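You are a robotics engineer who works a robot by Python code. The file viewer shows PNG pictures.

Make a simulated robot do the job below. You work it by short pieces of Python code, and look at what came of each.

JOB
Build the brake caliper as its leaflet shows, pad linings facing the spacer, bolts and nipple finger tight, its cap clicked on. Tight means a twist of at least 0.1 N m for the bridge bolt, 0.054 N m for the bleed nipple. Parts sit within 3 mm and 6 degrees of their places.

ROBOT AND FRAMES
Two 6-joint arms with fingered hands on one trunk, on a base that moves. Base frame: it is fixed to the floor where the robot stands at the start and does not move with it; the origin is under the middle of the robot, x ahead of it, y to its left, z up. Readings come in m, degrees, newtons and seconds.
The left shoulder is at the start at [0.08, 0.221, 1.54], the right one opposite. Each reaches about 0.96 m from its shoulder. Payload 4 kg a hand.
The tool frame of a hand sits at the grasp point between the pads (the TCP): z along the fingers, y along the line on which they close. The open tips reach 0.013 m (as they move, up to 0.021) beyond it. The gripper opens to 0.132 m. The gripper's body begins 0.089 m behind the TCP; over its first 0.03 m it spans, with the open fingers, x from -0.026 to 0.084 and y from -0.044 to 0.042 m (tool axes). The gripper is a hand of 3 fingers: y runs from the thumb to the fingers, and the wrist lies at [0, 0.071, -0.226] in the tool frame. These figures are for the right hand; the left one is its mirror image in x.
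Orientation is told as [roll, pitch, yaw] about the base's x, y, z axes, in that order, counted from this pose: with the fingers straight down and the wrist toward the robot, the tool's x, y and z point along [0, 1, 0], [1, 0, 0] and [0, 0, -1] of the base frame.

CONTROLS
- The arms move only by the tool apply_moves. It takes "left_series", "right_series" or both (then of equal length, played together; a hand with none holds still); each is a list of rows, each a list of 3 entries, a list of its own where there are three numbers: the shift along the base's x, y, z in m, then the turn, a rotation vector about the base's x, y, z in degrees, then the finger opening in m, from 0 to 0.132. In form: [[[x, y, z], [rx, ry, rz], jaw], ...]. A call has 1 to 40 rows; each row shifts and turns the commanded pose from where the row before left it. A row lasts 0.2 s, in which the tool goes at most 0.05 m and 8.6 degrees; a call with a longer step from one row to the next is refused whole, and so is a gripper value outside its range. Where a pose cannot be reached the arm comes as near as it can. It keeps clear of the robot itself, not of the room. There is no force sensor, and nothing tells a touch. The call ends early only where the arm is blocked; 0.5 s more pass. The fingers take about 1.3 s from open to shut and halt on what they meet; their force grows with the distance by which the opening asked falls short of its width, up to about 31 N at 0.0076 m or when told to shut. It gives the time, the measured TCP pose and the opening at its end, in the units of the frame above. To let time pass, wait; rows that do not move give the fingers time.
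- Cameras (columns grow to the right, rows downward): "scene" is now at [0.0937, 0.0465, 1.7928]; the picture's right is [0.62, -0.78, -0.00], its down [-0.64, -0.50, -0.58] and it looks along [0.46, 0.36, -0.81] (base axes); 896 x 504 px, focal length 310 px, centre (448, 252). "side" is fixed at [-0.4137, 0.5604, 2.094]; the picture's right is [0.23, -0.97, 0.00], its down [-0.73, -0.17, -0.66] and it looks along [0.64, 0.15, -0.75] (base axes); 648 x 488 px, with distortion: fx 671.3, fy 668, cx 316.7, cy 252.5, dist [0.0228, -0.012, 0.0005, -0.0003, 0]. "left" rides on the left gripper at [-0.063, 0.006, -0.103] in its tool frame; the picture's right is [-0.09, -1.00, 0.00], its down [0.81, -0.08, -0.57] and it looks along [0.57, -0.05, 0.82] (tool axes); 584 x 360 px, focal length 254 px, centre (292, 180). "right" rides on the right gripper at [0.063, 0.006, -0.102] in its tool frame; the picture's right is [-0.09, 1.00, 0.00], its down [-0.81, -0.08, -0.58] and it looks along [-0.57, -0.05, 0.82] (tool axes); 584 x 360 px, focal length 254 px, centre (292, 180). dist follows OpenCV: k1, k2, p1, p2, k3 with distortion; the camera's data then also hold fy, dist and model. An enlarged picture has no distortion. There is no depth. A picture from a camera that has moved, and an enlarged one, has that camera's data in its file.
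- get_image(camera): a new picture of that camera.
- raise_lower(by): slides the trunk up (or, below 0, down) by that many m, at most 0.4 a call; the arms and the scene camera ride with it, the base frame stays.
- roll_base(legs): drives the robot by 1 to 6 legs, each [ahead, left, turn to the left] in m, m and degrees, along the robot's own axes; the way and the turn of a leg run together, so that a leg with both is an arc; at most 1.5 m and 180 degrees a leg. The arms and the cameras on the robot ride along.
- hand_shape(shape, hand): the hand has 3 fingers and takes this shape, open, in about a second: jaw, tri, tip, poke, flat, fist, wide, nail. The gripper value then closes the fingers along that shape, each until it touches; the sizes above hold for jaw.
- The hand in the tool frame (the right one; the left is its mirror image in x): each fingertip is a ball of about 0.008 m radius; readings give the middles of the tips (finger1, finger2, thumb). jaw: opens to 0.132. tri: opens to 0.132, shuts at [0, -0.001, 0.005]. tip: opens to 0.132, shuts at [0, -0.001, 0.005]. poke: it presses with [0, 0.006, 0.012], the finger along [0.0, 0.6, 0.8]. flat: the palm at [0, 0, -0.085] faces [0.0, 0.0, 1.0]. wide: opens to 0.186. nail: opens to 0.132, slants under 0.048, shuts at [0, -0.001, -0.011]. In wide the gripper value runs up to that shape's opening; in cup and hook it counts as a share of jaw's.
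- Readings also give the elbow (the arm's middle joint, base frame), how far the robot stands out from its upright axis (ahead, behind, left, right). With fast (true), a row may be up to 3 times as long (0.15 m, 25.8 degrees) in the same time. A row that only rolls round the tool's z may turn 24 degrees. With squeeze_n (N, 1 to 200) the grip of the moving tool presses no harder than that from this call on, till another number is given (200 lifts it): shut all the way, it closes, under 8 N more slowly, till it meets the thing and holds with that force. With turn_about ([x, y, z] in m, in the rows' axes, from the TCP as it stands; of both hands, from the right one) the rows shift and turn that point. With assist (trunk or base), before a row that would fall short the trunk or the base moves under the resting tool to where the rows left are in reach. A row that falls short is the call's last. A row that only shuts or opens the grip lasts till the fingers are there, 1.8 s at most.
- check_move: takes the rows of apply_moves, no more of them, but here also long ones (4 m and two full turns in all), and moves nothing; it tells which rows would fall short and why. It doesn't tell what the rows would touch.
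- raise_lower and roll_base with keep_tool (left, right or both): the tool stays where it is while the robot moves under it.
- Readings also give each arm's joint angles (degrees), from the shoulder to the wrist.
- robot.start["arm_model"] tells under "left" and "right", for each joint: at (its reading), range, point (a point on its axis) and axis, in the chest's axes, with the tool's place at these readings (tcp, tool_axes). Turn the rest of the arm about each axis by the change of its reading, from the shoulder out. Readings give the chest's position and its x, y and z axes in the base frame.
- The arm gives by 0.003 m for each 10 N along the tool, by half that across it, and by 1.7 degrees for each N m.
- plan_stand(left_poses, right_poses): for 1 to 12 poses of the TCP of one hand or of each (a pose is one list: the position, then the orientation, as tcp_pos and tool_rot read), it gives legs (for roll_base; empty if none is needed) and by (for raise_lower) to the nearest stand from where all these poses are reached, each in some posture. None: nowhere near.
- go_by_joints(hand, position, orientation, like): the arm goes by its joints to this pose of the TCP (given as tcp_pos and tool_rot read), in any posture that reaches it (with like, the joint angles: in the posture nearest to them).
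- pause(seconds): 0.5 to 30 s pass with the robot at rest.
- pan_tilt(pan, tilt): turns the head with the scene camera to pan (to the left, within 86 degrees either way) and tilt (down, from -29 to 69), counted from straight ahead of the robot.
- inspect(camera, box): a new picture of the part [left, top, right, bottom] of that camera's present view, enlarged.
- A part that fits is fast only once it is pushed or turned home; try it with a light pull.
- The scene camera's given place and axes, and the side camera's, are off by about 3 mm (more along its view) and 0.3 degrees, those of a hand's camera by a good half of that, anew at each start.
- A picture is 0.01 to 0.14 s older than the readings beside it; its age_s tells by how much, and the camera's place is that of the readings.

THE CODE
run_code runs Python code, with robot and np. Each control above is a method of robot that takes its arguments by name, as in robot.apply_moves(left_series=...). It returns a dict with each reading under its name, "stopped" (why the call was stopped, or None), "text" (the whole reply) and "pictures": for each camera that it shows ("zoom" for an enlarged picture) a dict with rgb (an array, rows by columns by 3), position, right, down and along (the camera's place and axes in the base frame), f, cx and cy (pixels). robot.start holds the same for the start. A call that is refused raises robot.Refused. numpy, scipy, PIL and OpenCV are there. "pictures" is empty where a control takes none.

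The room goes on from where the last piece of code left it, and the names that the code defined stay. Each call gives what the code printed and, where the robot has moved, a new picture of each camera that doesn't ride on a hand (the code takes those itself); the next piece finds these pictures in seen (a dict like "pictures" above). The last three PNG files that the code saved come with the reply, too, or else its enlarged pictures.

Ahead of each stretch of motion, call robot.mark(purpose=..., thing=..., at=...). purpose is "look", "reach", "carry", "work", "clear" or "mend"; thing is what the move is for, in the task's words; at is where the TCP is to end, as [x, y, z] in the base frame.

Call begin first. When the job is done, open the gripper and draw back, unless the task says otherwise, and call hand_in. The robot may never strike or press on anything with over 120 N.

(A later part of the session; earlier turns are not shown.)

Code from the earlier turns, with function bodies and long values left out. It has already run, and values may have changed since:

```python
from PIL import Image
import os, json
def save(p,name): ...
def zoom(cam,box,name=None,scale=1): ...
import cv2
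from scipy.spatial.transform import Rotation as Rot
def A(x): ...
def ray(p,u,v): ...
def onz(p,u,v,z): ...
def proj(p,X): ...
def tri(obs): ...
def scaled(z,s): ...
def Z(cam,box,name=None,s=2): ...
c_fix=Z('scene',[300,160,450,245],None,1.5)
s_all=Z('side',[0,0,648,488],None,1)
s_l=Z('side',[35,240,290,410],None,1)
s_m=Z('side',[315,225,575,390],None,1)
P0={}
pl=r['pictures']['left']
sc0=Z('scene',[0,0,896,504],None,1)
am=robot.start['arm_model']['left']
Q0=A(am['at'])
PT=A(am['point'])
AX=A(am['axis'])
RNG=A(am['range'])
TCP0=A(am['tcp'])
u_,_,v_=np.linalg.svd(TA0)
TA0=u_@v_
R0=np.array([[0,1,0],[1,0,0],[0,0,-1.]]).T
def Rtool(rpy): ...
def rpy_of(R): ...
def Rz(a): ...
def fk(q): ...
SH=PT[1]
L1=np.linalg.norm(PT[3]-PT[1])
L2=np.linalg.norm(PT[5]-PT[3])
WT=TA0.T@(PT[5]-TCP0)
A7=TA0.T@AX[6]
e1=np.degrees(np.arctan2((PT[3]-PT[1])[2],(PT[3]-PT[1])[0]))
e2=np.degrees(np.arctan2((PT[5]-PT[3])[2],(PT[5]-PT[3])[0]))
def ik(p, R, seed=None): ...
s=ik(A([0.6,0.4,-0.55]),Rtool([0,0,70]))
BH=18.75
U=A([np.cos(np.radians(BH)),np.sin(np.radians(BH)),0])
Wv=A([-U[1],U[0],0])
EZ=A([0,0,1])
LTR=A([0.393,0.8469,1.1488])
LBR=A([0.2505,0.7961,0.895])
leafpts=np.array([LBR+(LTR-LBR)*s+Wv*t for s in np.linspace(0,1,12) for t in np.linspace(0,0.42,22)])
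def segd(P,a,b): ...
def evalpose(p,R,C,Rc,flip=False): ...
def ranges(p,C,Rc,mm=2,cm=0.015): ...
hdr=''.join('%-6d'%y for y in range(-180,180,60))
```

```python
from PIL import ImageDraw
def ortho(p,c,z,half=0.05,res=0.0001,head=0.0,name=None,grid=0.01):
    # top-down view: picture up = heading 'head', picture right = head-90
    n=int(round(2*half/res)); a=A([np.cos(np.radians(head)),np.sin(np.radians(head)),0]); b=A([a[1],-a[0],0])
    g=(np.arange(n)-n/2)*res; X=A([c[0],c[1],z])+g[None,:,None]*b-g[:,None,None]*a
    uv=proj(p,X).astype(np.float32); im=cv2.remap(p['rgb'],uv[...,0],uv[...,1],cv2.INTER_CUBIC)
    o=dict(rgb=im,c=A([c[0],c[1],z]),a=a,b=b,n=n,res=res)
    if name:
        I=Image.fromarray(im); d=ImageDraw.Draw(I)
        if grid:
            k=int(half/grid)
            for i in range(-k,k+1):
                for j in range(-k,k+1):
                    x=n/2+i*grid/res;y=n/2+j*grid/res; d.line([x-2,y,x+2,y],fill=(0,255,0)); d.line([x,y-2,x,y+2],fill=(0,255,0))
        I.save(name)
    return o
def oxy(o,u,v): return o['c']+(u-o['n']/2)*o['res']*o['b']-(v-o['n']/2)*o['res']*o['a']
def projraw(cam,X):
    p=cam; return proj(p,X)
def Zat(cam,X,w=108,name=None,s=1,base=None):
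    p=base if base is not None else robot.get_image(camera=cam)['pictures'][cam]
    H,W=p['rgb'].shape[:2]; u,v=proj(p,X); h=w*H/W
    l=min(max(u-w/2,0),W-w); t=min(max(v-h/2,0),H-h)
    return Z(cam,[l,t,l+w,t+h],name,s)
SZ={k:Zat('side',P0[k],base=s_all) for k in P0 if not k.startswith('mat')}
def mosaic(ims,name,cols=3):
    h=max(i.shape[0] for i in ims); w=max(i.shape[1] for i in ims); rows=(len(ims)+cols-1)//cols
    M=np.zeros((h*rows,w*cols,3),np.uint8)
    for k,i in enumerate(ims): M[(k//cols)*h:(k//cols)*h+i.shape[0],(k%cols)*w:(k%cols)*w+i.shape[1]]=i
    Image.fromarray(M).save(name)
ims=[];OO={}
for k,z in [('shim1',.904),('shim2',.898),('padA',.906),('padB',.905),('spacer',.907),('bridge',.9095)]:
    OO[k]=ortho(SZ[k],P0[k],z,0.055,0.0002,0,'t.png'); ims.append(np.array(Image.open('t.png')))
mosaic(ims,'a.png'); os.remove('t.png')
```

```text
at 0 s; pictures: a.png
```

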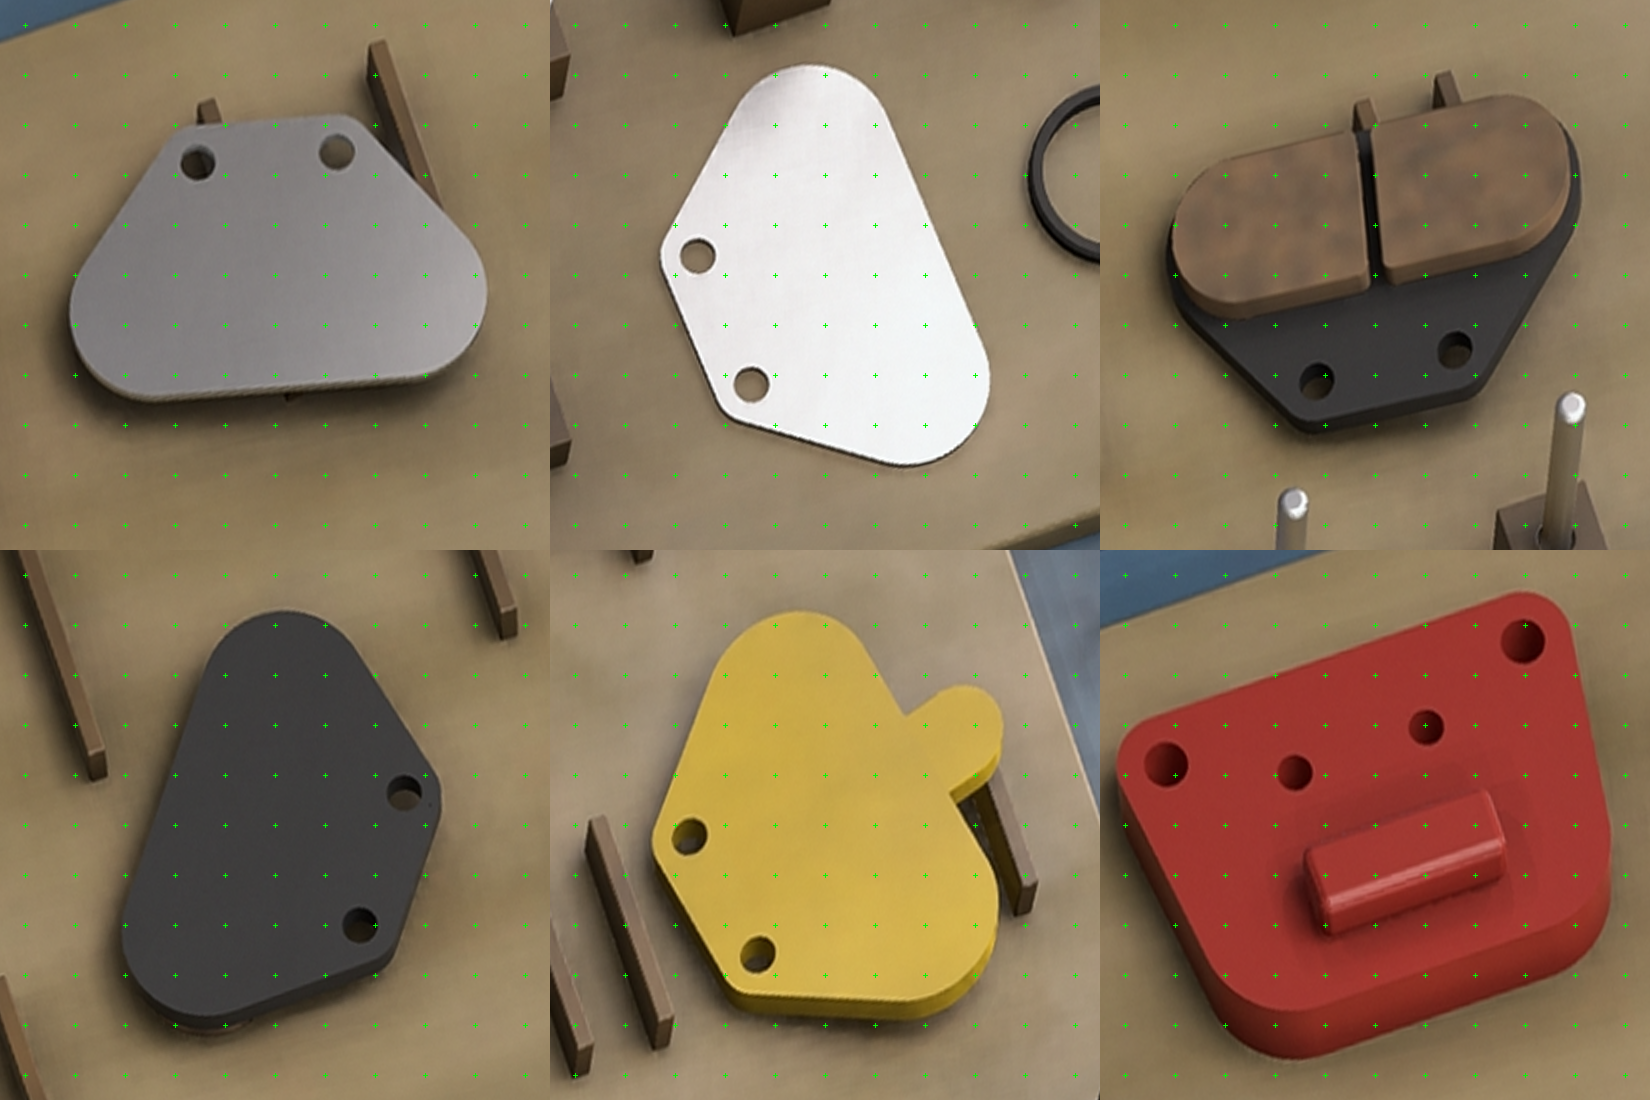

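```python
FH=33.1; FA=A([np.cos(np.radians(FH)),np.sin(np.radians(FH)),0]); FB=A([-FA[1],FA[0],0])
pinC=A([0.5702,0.9447,0])
for nm,uv,z in [('boreL',(347,286),.939),('boreR',(441,292),.939),('earL',(263,287),.935),('earR',(534,305),.935),('nip',(371,368),.933),('postL',(318,166),.9716),('postR',(485,178),.9716),('pinL',(385,241),.939),('pinR',(445,246),.939)]:
    X=onz(c_fix,*uv,z); print(nm,X,round((X-pinC)@FA,4),round((X-pinC)@FB,4))
def F(a,b,z): return pinC+FA*a+FB*b+EZ*z
req=[('boreL',F(-.03,.022,.94),-57),('boreLh',F(-.03,.022,1.03),-57),('pinL',F(0,.014,.98),-57),('pinLh',F(0,.014,1.05),-57),
('pl147',F(-.02,0,.965),-147),('pl147h',F(-.02,0,1.02),-147),('pl33',F(-.02,0,.965),33),('pl33h',F(-.02,0,1.01),33),('postL1',F(.01,.0375,.99),-110),('postL2',F(.01,.0375,.99),-20),
('earL',F(-.03,.07,.95),-57),('earL2',F(-.03,.07,.95),-100),('nip1',F(-.075,0,.94),-100),('nip2',F(-.075,0,.94),-12),
('shim1',P0['shim1'],-86),('shim2a',P0['shim2'],-67),('shim2b',P0['shim2'],113),('padA',P0['padA'],103),('padB',P0['padB'],162),('spacer',P0['spacer'],-60),('bridge',P0['bridge'],-71)]
for st in [(0.14,0.15,-15,0),(0.14,0.15,-15,0.04),(0.14,0.2,-15,0.04),(0.14,0.25,-15,0.04),(0.14,0.2,-25,0.04),(0.14,0.25,-25,0.04),(0.14,0.25,-25,0.0),(0.14,0.3,-30,0.04)]:
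    u,w,h,dz=st; C=U*u+Wv*w+EZ*(1.539+dz); Rc=Rz(h)
    print(st,'shoulder uw',round((C+Rc@SH)@U,3),round((C+Rc@SH)@Wv,3)); s=''
    for nm,p,y in req:
        e=evalpose(p,Rtool([0,0,y]),C,Rc)
        s+=' %s:'%nm+('R' if e is None else '%d/%d'%(e[1],e[2]*1000) if e[2]<0.05 else '%d'%e[1])
    print('   ',s)
```

```text
boreL [0.5323 0.9462 0.939 ] -0.0309 0.022
boreR [0.5555 0.9106 0.939 ] -0.0309 -0.0206
earL [0.5107 0.9793 0.935 ] -0.0309 0.0615
earR [0.5777 0.876  0.935 ] -0.0312 -0.0616
nip [0.5084 0.9045 0.933 ] -0.0738 0.0001
postL [0.5573 0.9812 0.9716] 0.0091 0.0377
postR [0.5978 0.9173 0.9716] 0.0081 -0.038
pinL [0.5618 0.9554 0.939 ] -0.0012 0.0136
pinR [0.5763 0.9317 0.939 ] -0.002 -0.0142
(0.14, 0.15, -15, 0) shoulder uw 0.324 0.291
     boreL:R boreLh:37 pinL:R pinLh:38 pl147:29/32 pl147h:24 pl33:R pl33h:R postL1:7 postL2:R earL:R earL2:19/28 nip1:20/42 nip2:R shim1:28 shim2a:0 shim2b:36 padA:13 padB:34 spacer:1 bridge:27
(0.14, 0.15, -15, 0.04) shoulder uw 0.324 0.291
     boreL:R boreLh:37 pinL:R pinLh:25 pl147:30/41 pl147h:28 pl33:R pl33h:R postL1:R postL2:R earL:R earL2:R nip1:24/43 nip2:R shim1:34 shim2a:4 shim2b:42 padA:18 padB:35 spacer:7 bridge:33
(0.14, 0.2, -15, 0.04) shoulder uw 0.324 0.341
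     boreL:R boreLh:37 pinL:R pinLh:37 pl147:26/32 pl147h:21 pl33:R pl33h:R postL1:13 postL2:R earL:R earL2:25/27 nip1:27/40 nip2:R shim1:31 shim2a:1 shim2b:45 padA:23 padB:42 spacer:6 bridge:29
(0.14, 0.25, -15, 0.04) shoulder uw 0.324 0.391
     boreL:35 boreLh:31 pinL:35 pinLh:31 pl147:19/23 pl147h:15 pl33:R pl33h:R postL1:17 postL2:R earL:32 earL2:28/15 nip1:32/35 nip2:19 shim1:28 shim2a:0 shim2b:48 padA:28 padB:48 spacer:6 bridge:25
(0.14, 0.2, -25, 0.04) shoulder uw 0.346 0.307
     boreL:R boreLh:27 pinL:R pinLh:28 pl147:20/36 pl147h:20 pl33:R pl33h:R postL1:8 postL2:R earL:R earL2:19/33 nip1:22/43 nip2:R shim1:31 shim2a:2 shim2b:41 padA:19 padB:24 spacer:5 bridge:30
(0.14, 0.25, -25, 0.04) shoulder uw 0.346 0.357
     boreL:31 boreLh:31 pinL:32 pinLh:32 pl147:24/28 pl147h:20 pl33:R pl33h:R postL1:12 postL2:R earL:26 earL2:22/20 nip1:26/39 nip2:21 shim1:28 shim2a:0 shim2b:44 padA:24 padB:33 spacer:4 bridge:26
(0.14, 0.25, -25, 0.0) shoulder uw 0.346 0.357
     boreL:31 boreLh:28 pinL:32 pinLh:27 pl147:21/21 pl147h:18 pl33:R pl33h:R postL1:10 postL2:R earL:26/45 earL2:19/11 nip1:23/38 nip2:13 shim1:22 shim2a:-6 shim2b:36 padA:19 padB:33 spacer:-2 bridge:21
(0.14, 0.3, -30, 0.04) shoulder uw 0.354 0.389
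     boreL:28 boreLh:28 pinL:30 pinLh:29 pl147:21/23 pl147h:17 pl33:R pl33h:R postL1:13 postL2:R earL:23/48 earL2:20/14 nip1:25/37 nip2:16 shim1:26 shim2a:-2 shim2b:45 padA:28 padB:33 spacer:3 bridge:24
at 0 s; pictures: none, as the robot has not moved
```

```python
X,e=tri([(s_all,407,103),(sc0,422,120)]); print('door corner',X,e,X@U,X@Wv)
X,e=tri([(s_all,340,216),(sc0,408,189)]); print('bench back',X,e,X@U,X@Wv)
D=U*0.14+Wv*0.25; th=-22
def leg_for(D,th,h0=0.0):
    t=np.radians(th); v=Rz(-th/2-h0)@D/(np.sinc(t/2/np.pi)); return [round(v[0],4),round(v[1],4),th]
leg=leg_for(D,th,0.2); print(leg)
pos=np.zeros(3)
for i in range(10):
    h=th*(i+.5)/10; pos=pos+Rz(h)@A([leg[0],leg[1],0])/10; h=th*(i+1)/10
    pts=[pos+Rz(h)@A(p) for p in ([0.8,0.221,1.04],[0.665,0.221,0.97],[0.605,0.007,0.98])]
    th_=np.radians(BH-h); ext=pos@U+0.15*np.cos(th_)+0.16*np.sin(th_)+0.09
    print([(round(p@U,3),round(p@Wv,3)) for p in pts],round(ext,3))
```

```text
door corner [0.7209 0.6421 1.2731] [0.0035, 0.0035] 0.8890566097338078 0.37629907716102207
bench back [0.7441 0.7758 0.898 ] [0.0006, 0.0006] 0.9540309794754995 0.49546195804225346
[np.float64(-0.0015), np.float64(0.2883), -22]
[(np.float64(0.836), np.float64(-0.052)), (np.float64(0.71), np.float64(-0.004)), (np.float64(0.577), np.float64(-0.183))] 0.297
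[(np.float64(0.843), np.float64(-0.057)), (np.float64(0.719), np.float64(-0.004)), (np.float64(0.579), np.float64(-0.177))] 0.311
[(np.float64(0.85), np.float64(-0.063)), (np.float64(0.728), np.float64(-0.005)), (np.float64(0.582), np.float64(-0.172))] 0.326
[(np.float64(0.856), np.float64(-0.068)), (np.float64(0.737), np.float64(-0.005)), (np.float64(0.584), np.float64(-0.167))] 0.342
[(np.float64(0.863), np.float64(-0.074)), (np.float64(0.745), np.float64(-0.007)), (np.float64(0.587), np.float64(-0.163))] 0.358
[(np.float64(0.869), np.float64(-0.079)), (np.float64(0.754), np.float64(-0.008)), (np.float64(0.59), np.float64(-0.158))] 0.375
[(np.float64(0.875), np.float64(-0.086)), (np.float64(0.763), np.float64(-0.01)), (np.float64(0.593), np.float64(-0.153))] 0.393
[(np.float64(0.881), np.float64(-0.092)), (np.float64(0.772), np.float64(-0.012)), (np.float64(0.597), np.float64(-0.149))] 0.411
[(np.float64(0.886), np.float64(-0.098)), (np.float64(0.78), np.float64(-0.014)), (np.float64(0.6), np.float64(-0.144))] 0.43
[(np.float64(0.891), np.float64(-0.105)), (np.float64(0.789), np.float64(-0.017)), (np.float64(0.604), np.float64(-0.14))] 0.449
at 0 s; pictures: none, as the robot has not moved
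```

```python
d1=Z('side',[350,40,520,168],'a.png',1.5)
d2=Z('scene',[370,70,570,183],'b.png',1.2)
```

```text
at 0 s; pictures: a.png, b.png
```

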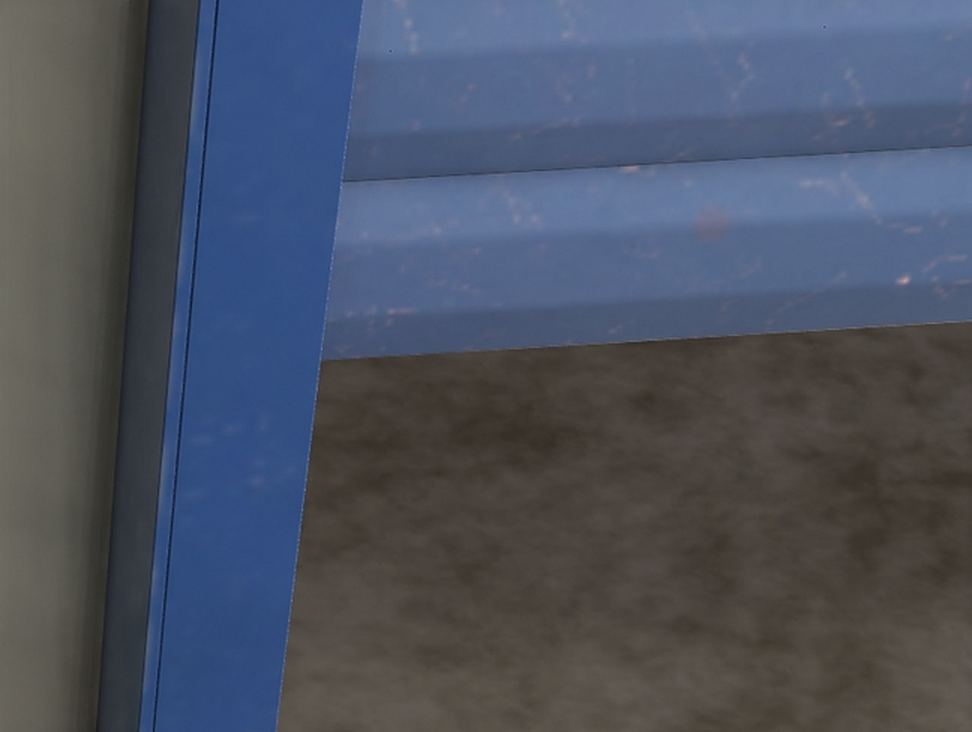

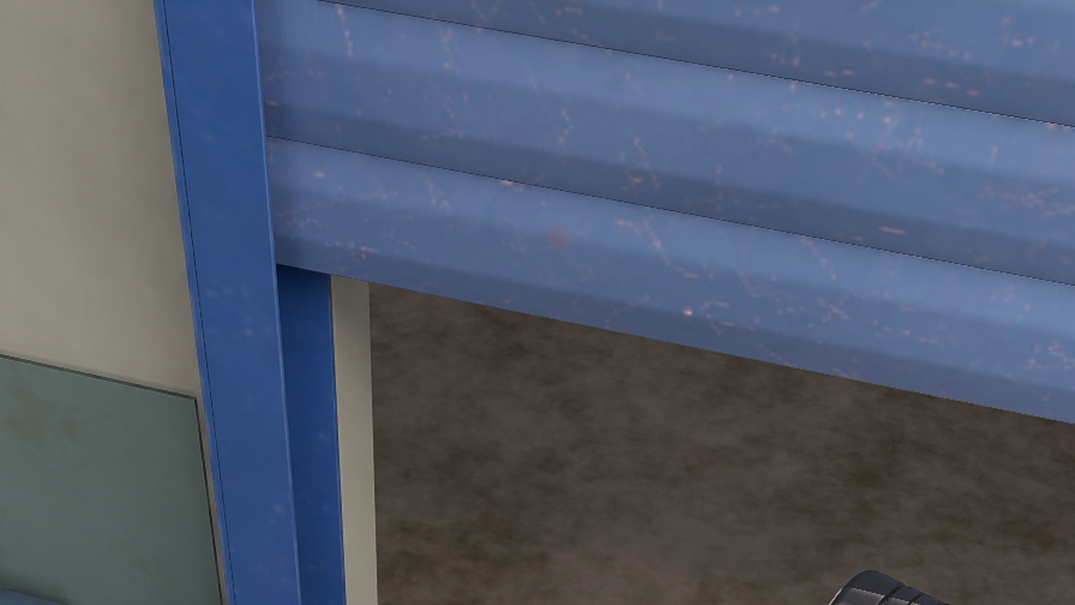

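```python
for a,b in [((903,280),(688,312)),((630,169),(506,183)),((712,223),(558,237)),((393,312),(370,249))]:
    X,e=tri([(d1,*a),(d2,*b)]); print(X,e,round(X@U,3),round(X@Wv,3))
def vert(p1,uv1,p2,uv2):
    o1,a=ray(p1,*uv1);o2,b=ray(p2,*uv2); t=np.linalg.solve(np.array([a[:2],-b[:2]]).T,(o2-o1)[:2]); X=o1+a*t[0]; return X,round(X@U,3),round(X@Wv,3)
print('post right edge',vert(d1,(320,361),d2,(277,263)))
print('post groove',vert(d1,(184,361),d2,(193,263)))
X,e=tri([(s_all,345,147),(d2,196,398)]);print('wall',X,e,X@U,X@Wv)
```

```text
[0.8345 0.4454 1.2644] [0.0016, 0.0016] 0.933 0.154
[0.8047 0.5506 1.3146] [0.0016, 0.0016] 0.939 0.263
[0.8103 0.5182 1.2931] [0.0018, 0.0018] 0.934 0.23
[0.7778 0.6257 1.2608] [0.0009, 0.0009] 0.938 0.342
post right edge (array([0.7203, 0.6457, 1.2775]), np.float64(0.89), np.float64(0.38))
post groove (array([0.6995, 0.6915, 1.2845]), np.float64(0.885), np.float64(0.43))
wall [0.7644 0.7739 1.103 ] [0.0002, 0.0002] 0.9726169588827421 0.48710828113865606
at 0 s; pictures: none, as the robot has not moved
```

```python
robot.mark(purpose='reach',thing='piston seal',at=[0.483,0.283,0.9])
r=robot.raise_lower(by=0.04); print(r['stopped'])
r=robot.roll_base(legs=[[float(leg[0]),float(leg[1]),-22]]); print(r['text']); LAST=r
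```

```text
None
time: 3.3
left_tcp_pos: [0.8097, 0.21, 1.0484]
left_tool_rot: [0.1, -28.5, -22.1]
left_opening: 0.1318
left_shape: jaw
left_fingertips: [[-0.0123, 0.0739, 0.005], [0.012, 0.0743, 0.0047], [0.0006, -0.0749, 0.0045]]
left_joint angles: [-0.1, 36.6, 0.0, 56.9, 0.0, -104.8, 0.0]
left_elbow: [0.447, 0.3613, 1.3017]
right_tcp_pos: [0.6149, 0.0584, 1.0254]
right_tool_rot: [0.0, 0.2, -22.0]
right_opening: 0.1318
right_shape: jaw
right_fingertips: [[0.0123, 0.0743, 0.0048], [-0.0126, 0.0739, 0.0047], [0.0, -0.0755, 0.0044]]
right_joint angles: [-20.9, 48.2, 0.0, 30.7, 14.8, -116.1, 23.0]
right_elbow: [0.3485, 0.0407, 1.357]
trunk travel left (down, up): [-0.831, 0.009]
robot x, y, heading: [0.0555, 0.2848, -22.2]
stands out: [0.807, 0.29, 0.29, 0.316]
chest position: [0.0569, 0.2777, 1.5783]
chest axes: [[0.9264, -0.3766, -0.0035], [0.3766, 0.9264, 0.0015], [0.0027, -0.0027, 1.0]]
head pan, tilt: [38.4, 54.2]
at 3 s; pictures: scene, side
```

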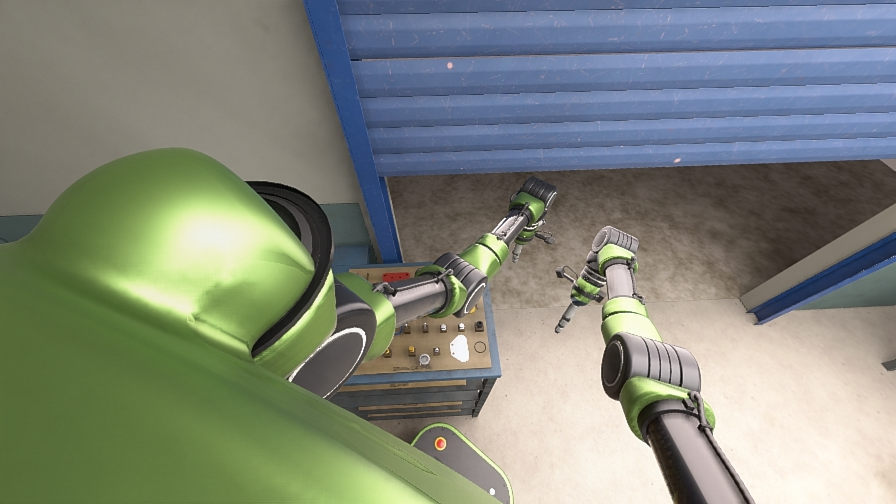

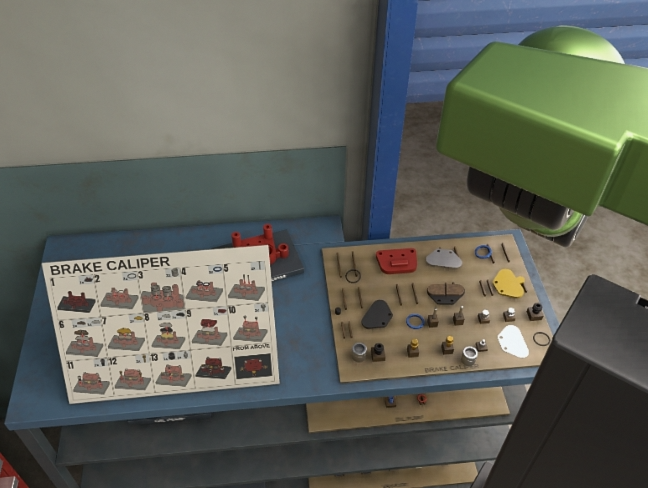

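```python
r=robot.hand_shape(shape='nail',hand='left'); LAST=r; print(r['text'])
def G(cam,name=None,s=2):
    p=robot.get_image(camera=cam)['pictures'][cam]
    if name: save(scaled(p,s),name)
    return p
v0=G('left','a.png'); print({k:v for k,v in v0.items() if k!='rgb'})
g=G('scene'); sc1=g
sc_a=Zat('scene',P0['shim2'],150,'b.png',1.5,base=g)
```

```text
time: 4.2
left_tcp_pos: [0.8116, 0.2129, 1.0478]
left_tool_rot: [-0.1, -28.5, -22.1]
left_opening: 0.1318
left_shape: nail
left_fingertips: [[-0.0123, 0.0739, 0.005], [0.012, 0.0743, 0.0047], [0.0006, -0.0749, 0.0045]]
left_joint angles: [0.0, 36.6, 0.0, 56.9, 0.0, -104.8, 0.0]
left_elbow: [0.4469, 0.3615, 1.3004]
right_tcp_pos: [0.6168, 0.0596, 1.0253]
right_tool_rot: [-0.1, 0.2, -22.0]
right_opening: 0.1318
right_shape: jaw
right_fingertips: [[0.0123, 0.0743, 0.0048], [-0.0126, 0.0739, 0.0047], [0.0, -0.0755, 0.0044]]
right_joint angles: [-20.9, 48.2, 0.0, 30.5, 14.7, -116.0, 23.0]
right_elbow: [0.3485, 0.0407, 1.357]
trunk travel left (down, up): [-0.831, 0.009]
robot x, y, heading: [0.0556, 0.2851, -22.2]
stands out: [0.807, 0.29, 0.293, 0.313]
chest position: [0.0587, 0.2802, 1.5797]
chest axes: [[0.9265, -0.3764, -0.0037], [0.3764, 0.9265, -0.0005], [0.0036, -0.0009, 1.0]]
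head pan, tilt: [38.4, 54.2]
{'position': array([0.7461, 0.1712, 1.1421]), 'right': array([-0.846 ,  0.2413, -0.4755]), 'down': array([-0.0106,  0.8839,  0.4674]), 'along': array([ 0.5331,  0.4005, -0.7453]), 'f': 254.5, 'cx': 292.0, 'cy': 180.0, 'age_s': 0.031}
at 4 s; pictures: scene, side, a.png, b.png
```

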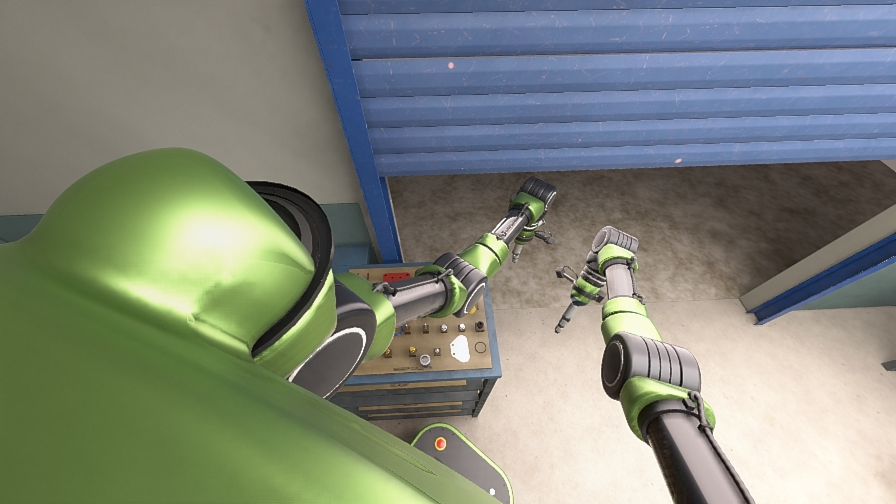

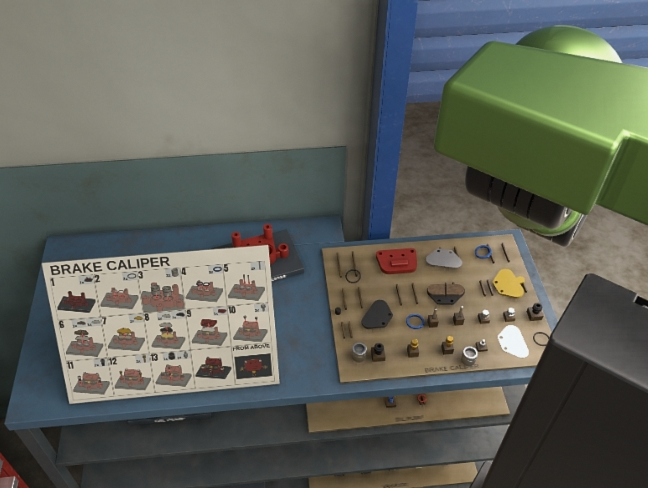

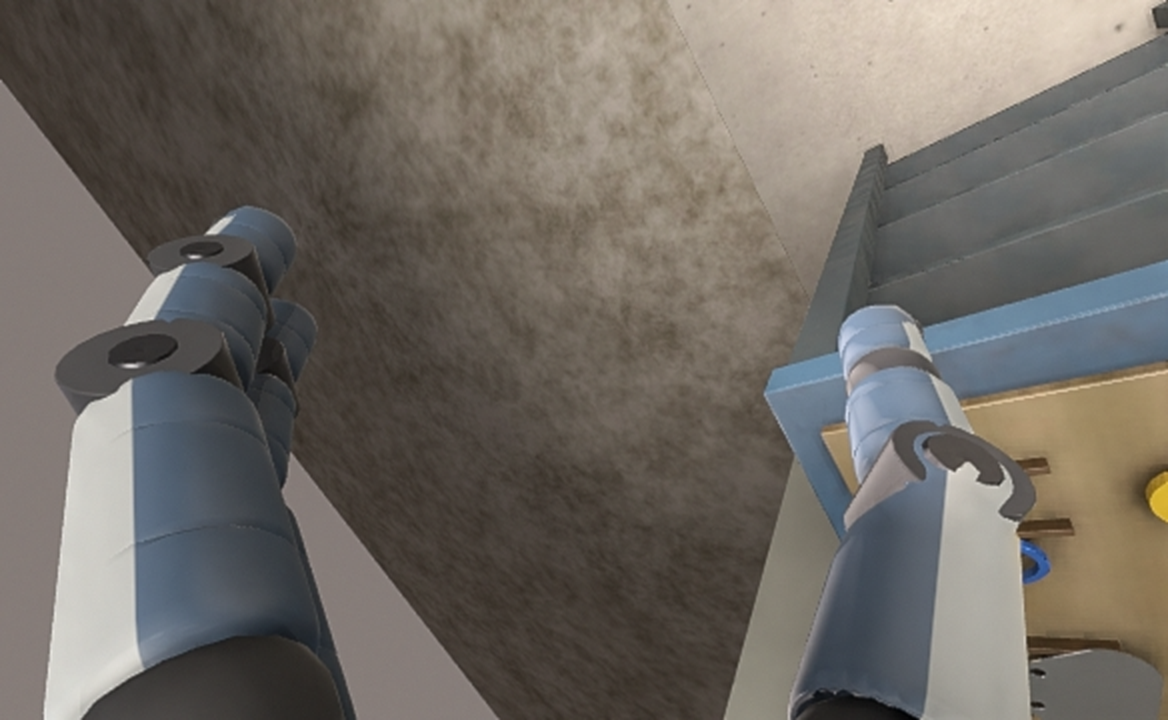

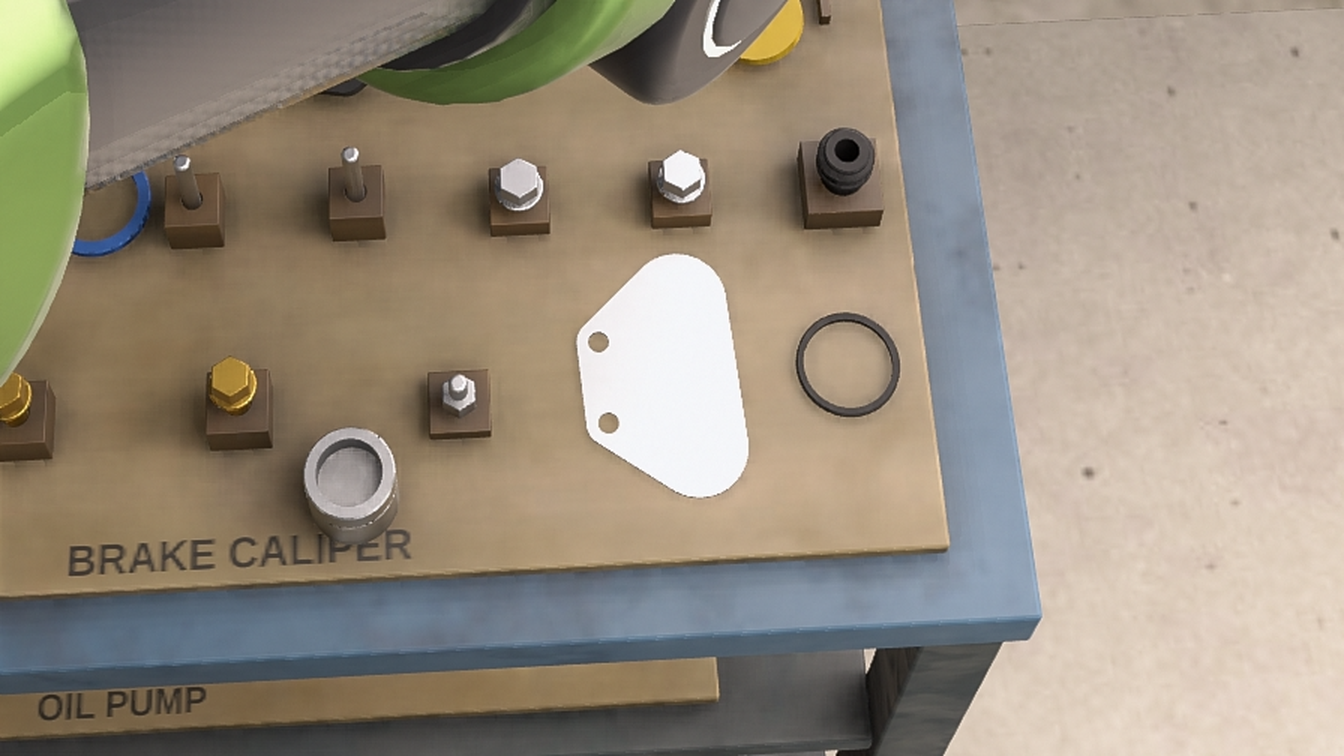

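```python
from scipy.ndimage import gaussian_filter1d
def Rof(v): return Rot.from_rotvec(np.radians([v[3],v[4],0])).as_matrix()@Rz(v[5])@R0
def vec_of(p,R,near=0):
    zt=-R[:,2]; ax=np.cross(EZ,zt); s=np.linalg.norm(ax); rv=ax/s*np.arctan2(s,zt[2]) if s>1e-9 else np.zeros(3)
    M=Rot.from_rotvec(-rv).as_matrix()@R@R0.T; y=np.degrees(np.arctan2(M[1,0],M[0,0])); y=near+(y-near+180)%360-180
    return A([*p,*np.degrees(rv[:2]),y])
def meas(r=None):
    r=r or LAST
    return vec_of(A(r['left_tcp_pos']),Rtool(r['left_tool_rot']),CMD[5] if 'CMD' in globals() else 0)
CMD=meas(); JAW=0.132
def chest(): return A(LAST['chest position']),A(LAST['chest axes']).T
def audit(vs,verbose=True):
    C,Rc=chest(); worst={}
    def upd(k,v,i):
        if k not in worst or v<worst[k][0]: worst[k]=(round(float(v),3),i)
    for i,v in enumerate(vs):
        p=v[:3];R=Rof(v); e=evalpose(p,R,C,Rc)
        if e is None: upd('REACH',-1,i); continue
        q,m,cl,pts=e; upd('joint',m,i); upd('elbow',q[3],i); upd('leaf',cl,i)
        cam=p+R@A([-0.072,0.006,-0.112]); upd('camleaf',np.linalg.norm(leafpts-cam,axis=1).min()-0.025,i)
        for X,rad in [(pts[5],0.065),(cam,0.025),(p+R@A([0,0,-0.11]),0.05),(p,0.04)]:
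            u,w=X@U,X@Wv
            upd('post',np.hypot(max(0.885-u,0),max(0.38-w,w-0.445,0))-rad,i); upd('wall',(0.965 if w>0.38 else (0.93 if X[2]+rad>1.24 else 2))-u-rad,i)
        if i and 'q7' in dir() : pass
        if i>0 and abs(q[6]-qprev[6])>90: upd('Q7FLIP',-1,i)
        qprev=q
    return worst
def plan(wps,v=0.04,w=8.0,blend=0.02,ease=1.5,start=None,jaw0=None):
    # wps: list of (x,y,z,yaw[,jaw[,tx,ty]])
    cur=np.r_[CMD if start is None else start,JAW if jaw0 is None else jaw0]; P=[cur]
    for q in wps:
        n=P[-1].copy(); n[:3]=q[:3]; n[5]=q[3]
        if len(q)>4 and q[4] is not None: n[6]=q[4]
        n[3:5]=q[5:7] if len(q)>5 else TILT
        P.append(n)
    P=np.array(P)
    def cost(D): return np.maximum(np.maximum(np.linalg.norm(D[:,:3],axis=1)/v,np.linalg.norm(D[:,3:6],axis=1)/w),np.abs(D[:,6])/0.02)+1e-9
    s=np.r_[0,np.cumsum(cost(np.diff(P,axis=0)))]; N=600
    t=np.linspace(0,s[-1],N); Dn=np.stack([np.interp(t,s,P[:,k]) for k in range(7)],1)
    if len(P)>2 and blend>0:
        sig=min(blend/v/2/(s[-1]/N),N/8); pad=int(4*sig)+2; pad=min(pad,N-1)
        E=np.r_[2*Dn[0]-Dn[pad:0:-1],Dn,2*Dn[-1]-Dn[-2:-pad-2:-1]]; Dn=gaussian_filter1d(E,sig,axis=0)[pad:-pad]; Dn[0]=P[0];Dn[-1]=P[-1]
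    s=np.r_[0,np.cumsum(cost(np.diff(Dn,axis=0)))]; S=s[-1]
    n=1
    while True:
        k=np.arange(n)+0.5; sp=np.minimum(1,np.minimum(k+.3,n-k+.3)/(ease+.3)) if ease>0 else np.ones(n)
        if sp.sum()>=S-1e-6: break
        n+=1
    tt=np.cumsum(sp)/sp.sum()*S
    return np.stack([np.interp(tt,s,Dn[:,k]) for k in range(7)],1)
TILT=A([0,0.])
def rows_of(V):
    rows=[];pv=CMD
    for x in V:
        rv=Rot.from_matrix(Rof(x)@Rof(pv).T).as_rotvec(degrees=True)
        rows.append([[float(a) for a in x[:3]-pv[:3]],[float(a) for a in rv],float(np.clip(x[6],0,0.132))]); pv=x
    return rows
def status(r):
    m=meas(r); print('t',r['time'],'stop',r['stopped'],'| tcp',m[:3],'tilt',m[3:5].round(2),'yaw',round(m[5],2),'| meas-cmd mm',((m-CMD)[:3]*1000).round(1),(m-CMD)[3:].round(2),'| open',r['left_opening'],'trunk',r['chest position'][2])
def run(V,sq=None,force=False,quiet=False):
    global CMD,JAW,LAST
    a=audit(V)
    bad=('REACH' in a) or ('Q7FLIP' in a) or a['joint'][0]<0.5 or min(a[k][0] for k in ('leaf','camleaf','post','wall'))<0.008
    if bad and not force: raise RuntimeError(str(a))
    for i in range(0,len(V),40):
        kw={} if sq is None else {'squeeze_n':sq}
        r=robot.apply_moves(left_series=rows_of(V[i:i+40]),**kw); LAST=r; CMD=V[i:i+40][-1][:6].copy(); JAW=V[i:i+40][-1][6]
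        if r['stopped']: print(r['text']); status(r); raise RuntimeError('stopped: '+str(r['stopped']))
    if not quiet: status(r)
    return r
def go(wps,sq=None,force=False,quiet=False,**kw): return run(plan(wps,**kw),sq,force,quiet)
def grip(j,sq=None,extra=0):
    return run(np.array([np.r_[CMD,j]]*(1+extra)),sq,force=True)
def mark(p,t,at): robot.mark(purpose=p,thing=t,at=[round(float(x),4) for x in at[:3]])
print(CMD)
X,e=tri([(s_m,564,322),(sc_a,848,364)]); print(X,e)
V=plan([(0.62,0.25,1.04,-100,0.06,*(CMD[3:5]*0.35)),(0.4833,0.2827,0.99,-125,0.044)],blend=0.06)
print(len(V),audit(V)); print(robot.check_move(left_series=rows_of(V))['text'])
```

```text
[  0.8116   0.2129   1.0478 -10.819  -26.3668 -22.1254]
[0.4854 0.2828 0.8959] [0.0007, 0.0007]
15 {'joint': (0.631, 5), 'elbow': (56.006, 0), 'leaf': (0.355, 14), 'camleaf': (0.493, 14), 'post': (0.35, 7), 'wall': (0.07, 0)}
every row is in reach
left fingertips at the last pose, as now bent (base frame): [[0.429, 0.228, 0.987], [0.448, 0.214, 0.987], [0.524, 0.343, 0.988]]
at 4 s; pictures: scene, side
```

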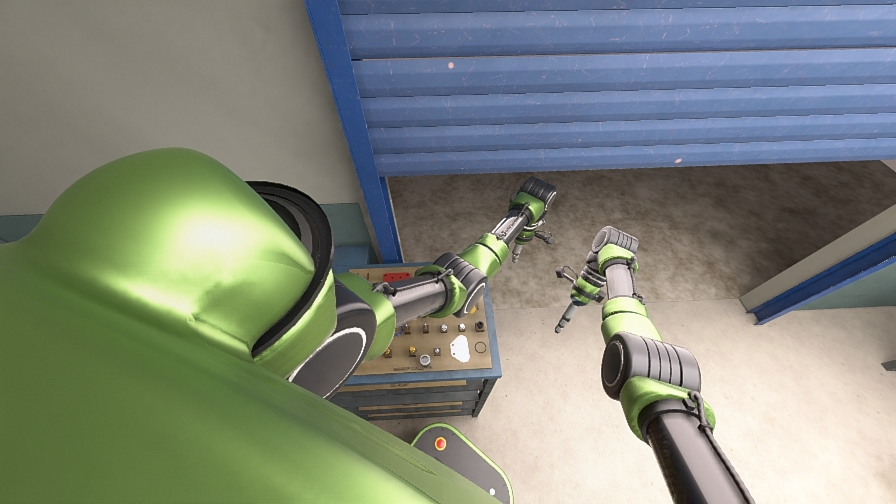

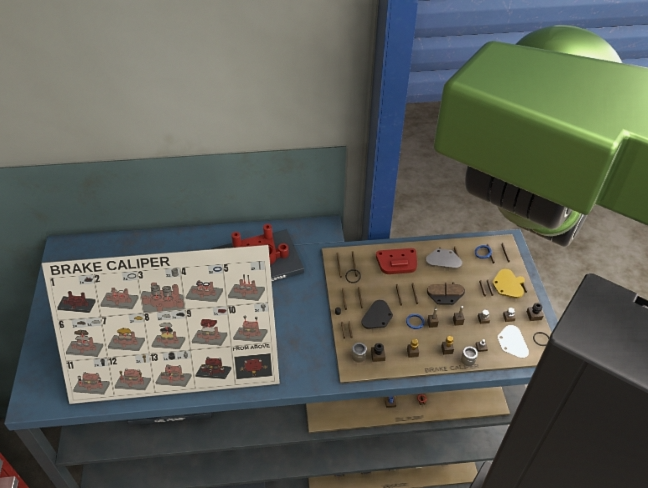

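```python
V=plan([(0.63,0.28,1.03,-90,0.07,*(CMD[3:5]*0.6)),(0.4845,0.2828,0.975,-125,0.044)],blend=0.06)
print(len(V),audit(V))
r=run(V); print(r['text'])
v1=G('left','a.png'); print({k:v for k,v in v1.items() if k!='rgb'})
g=G('scene'); Zat('scene',CMD[:3],150,'b.png',1.5,base=g)
```

```text
15 {'joint': (2.73, 4), 'elbow': (56.741, 0), 'leaf': (0.355, 14), 'camleaf': (0.491, 14), 'post': (0.322, 8), 'wall': (0.071, 0)}
t 8.6 stop None | tcp [0.4831 0.282  0.9787] tilt [-0.2  -0.11] yaw -124.9 | meas-cmd mm [-1.4 -0.8  3.7] [-0.2  -0.11  0.1 ] | open 0.0433 trunk 1.5787
time: 8.6
left_tcp_pos: [0.4831, 0.282, 0.9787]
left_tool_rot: [0.2, -0.1, -124.9]
left_opening: 0.0433
left_shape: nail
left_fingertips: [[-0.0114, 0.0299, -0.0108], [0.012, 0.0289, -0.0107], [0.0001, -0.031, -0.0118]]
left_joint angles: [-23.4, -8.8, 0.0, 105.6, -40.2, -101.7, -86.1]
left_elbow: [0.1964, 0.4711, 1.1996]
right_tcp_pos: [0.6141, 0.0602, 1.026]
right_tool_rot: [-0.1, 0.2, -22.0]
right_opening: 0.1318
right_shape: jaw
right_fingertips: [[0.0123, 0.0743, 0.0048], [-0.0126, 0.0739, 0.0047], [0.0, -0.0755, 0.0044]]
right_joint angles: [-20.9, 48.6, 0.0, 29.7, 14.7, -115.7, 22.8]
right_elbow: [0.3504, 0.0399, 1.36]
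left joints allow a turn about the tool's z of: [80.0, -20.0]
trunk travel left (down, up): [-0.831, 0.009]
robot x, y, heading: [0.0556, 0.2851, -22.2]
stands out: [0.739, 0.29, 0.316, 0.313]
chest position: [0.0572, 0.2808, 1.5787]
chest axes: [[0.9265, -0.3763, -0.0025], [0.3763, 0.9265, -0.0005], [0.0025, -0.0005, 1.0]]
head pan, tilt: [38.4, 54.2]
{'position': array([0.4267, 0.3152, 1.0796]), 'right': array([ 0.4943,  0.8694, -0.0009]), 'down': array([ 0.7094, -0.4028,  0.5783]), 'along': array([ 0.5024, -0.2864, -0.8159]), 'f': 254.5, 'cx': 292.0, 'cy': 180.0, 'age_s': 0.018}
at 9 s; pictures: scene, side, a.png, b.png
```

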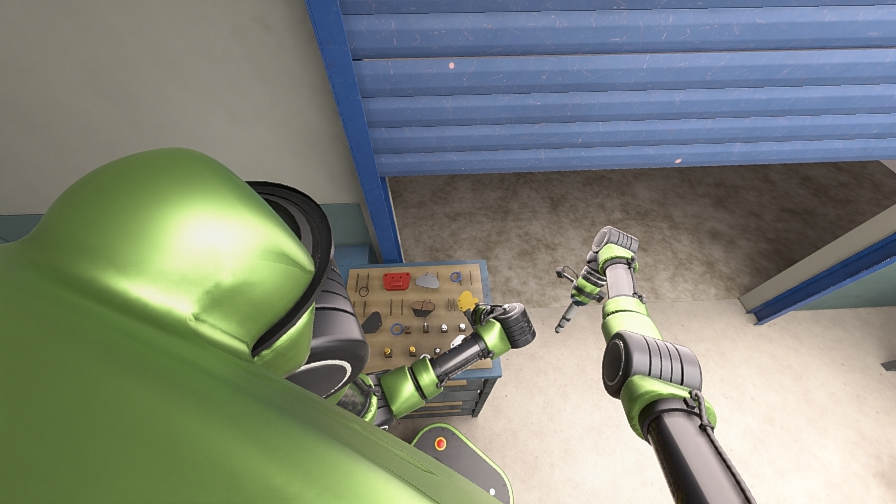

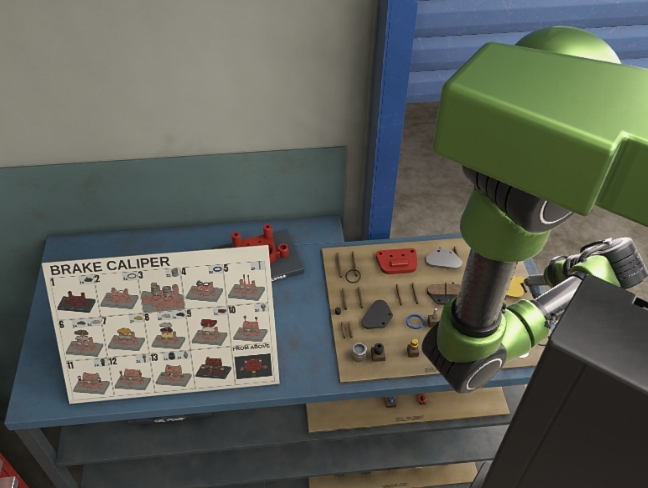

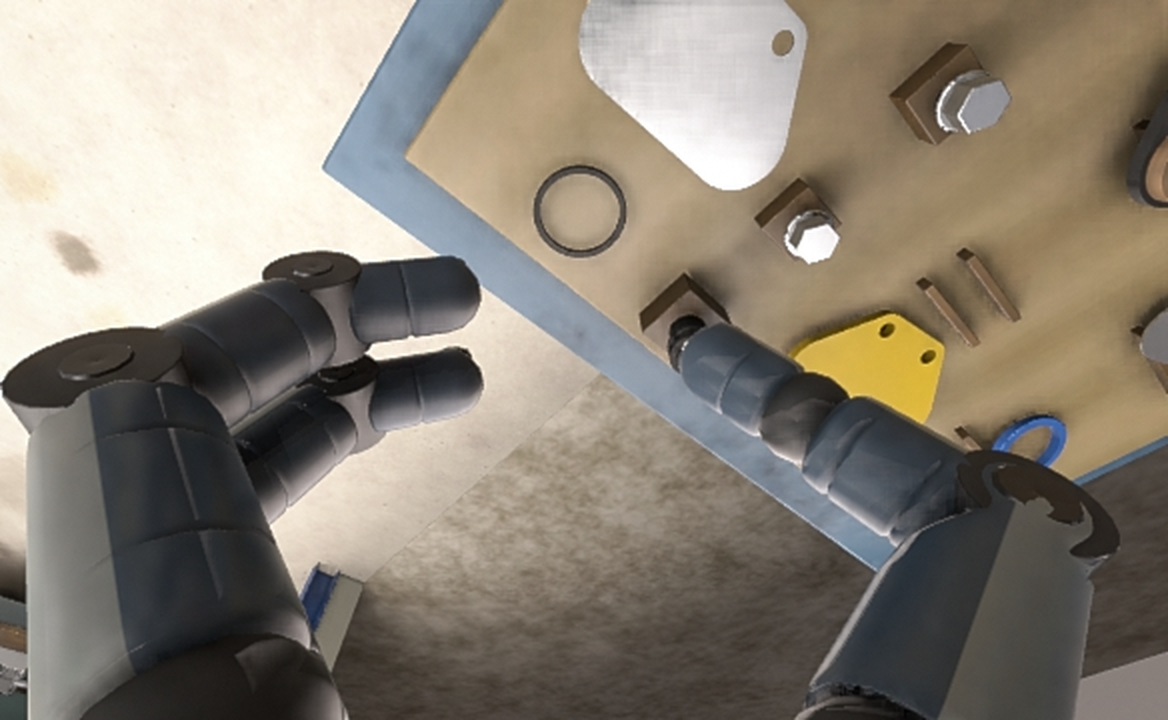

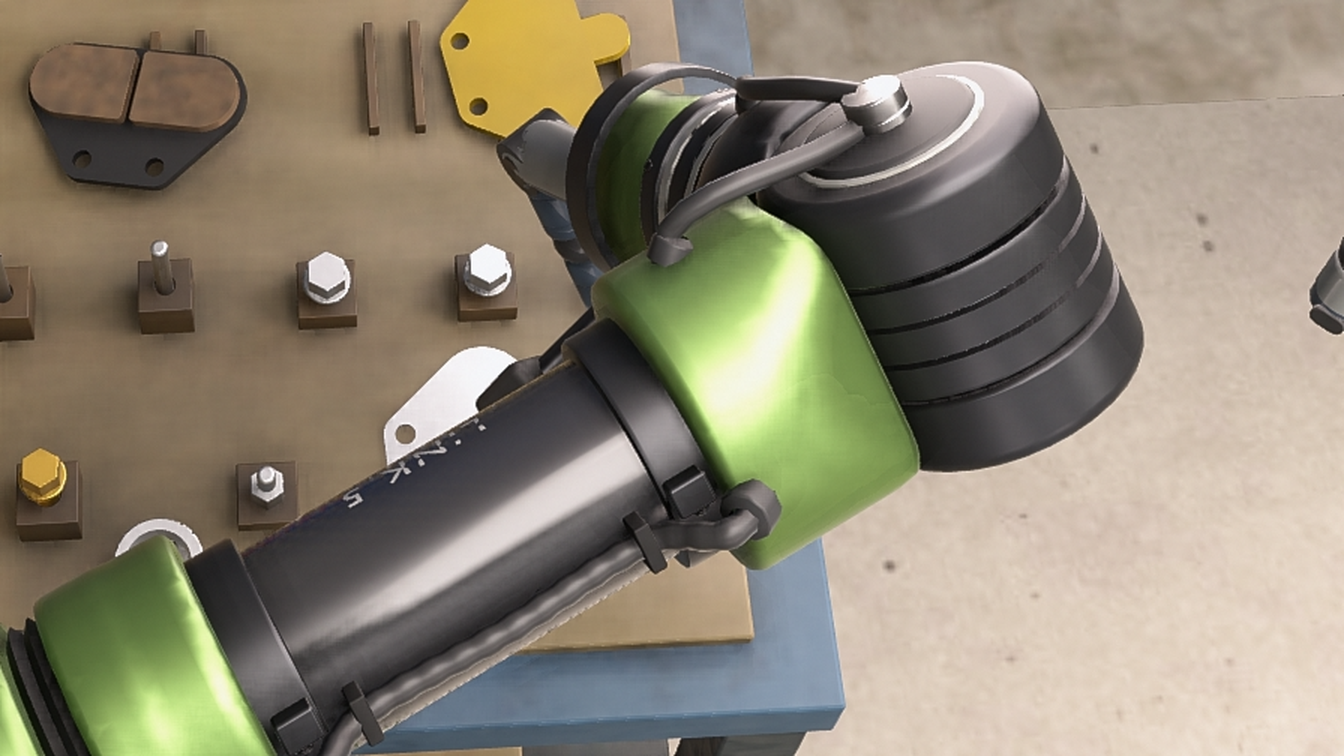

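```python
def camR(p): return np.stack([p['right'],p['down'],p['along']],1)
for p,t,rpy in [(pl,[0.728,0.221,1.0083],[0,-28.7,0]),(v0,[0.8116,0.2129,1.0478],[-0.1,-28.5,-22.1]),(v1,LAST['left_tcp_pos'],LAST['left_tool_rot'])]:
    R=Rtool(rpy); print(R.T@(p['position']-A(t)),(R.T@camR(p)).T.ravel())
r=robot.get_image(camera='left'); print(r.keys(), r['pictures']['left']['position'])
z1=Z('left',[195,95,385,212],'a.png',2)
z1s=Z('left',[242,75,340,135],'b.png',2)
print({k:v for k,v in z1s.items() if k!='rgb'})
```

```text
[-0.0625  0.007  -0.1032] [-0.0927 -0.9957 -0.0024  0.8139 -0.0744 -0.5761  0.5735 -0.0554  0.8174]
[-0.0635  0.0055 -0.1042] [-0.0947 -0.9955  0.0007  0.814  -0.0779 -0.5755  0.5731 -0.054   0.8178]
[-0.0649  0.0052 -0.1011] [-0.092  -0.9959 -0.0012  0.8143 -0.0745 -0.5756  0.5731 -0.054   0.8178]
dict_keys(['stopped', 'text', 'taken', 'pictures']) [0.4267 0.3152 1.0796]
{'position': array([0.4267, 0.3152, 1.0796]), 'right': array([ 0.4943,  0.8694, -0.0009]), 'down': array([ 0.7094, -0.4028,  0.5783]), 'along': array([ 0.5024, -0.2864, -0.8159]), 'f': 3033.8, 'cx': 596.5, 'cy': 1254.3, 'age_s': 0.018}
at 9 s; pictures: a.png, b.png
```

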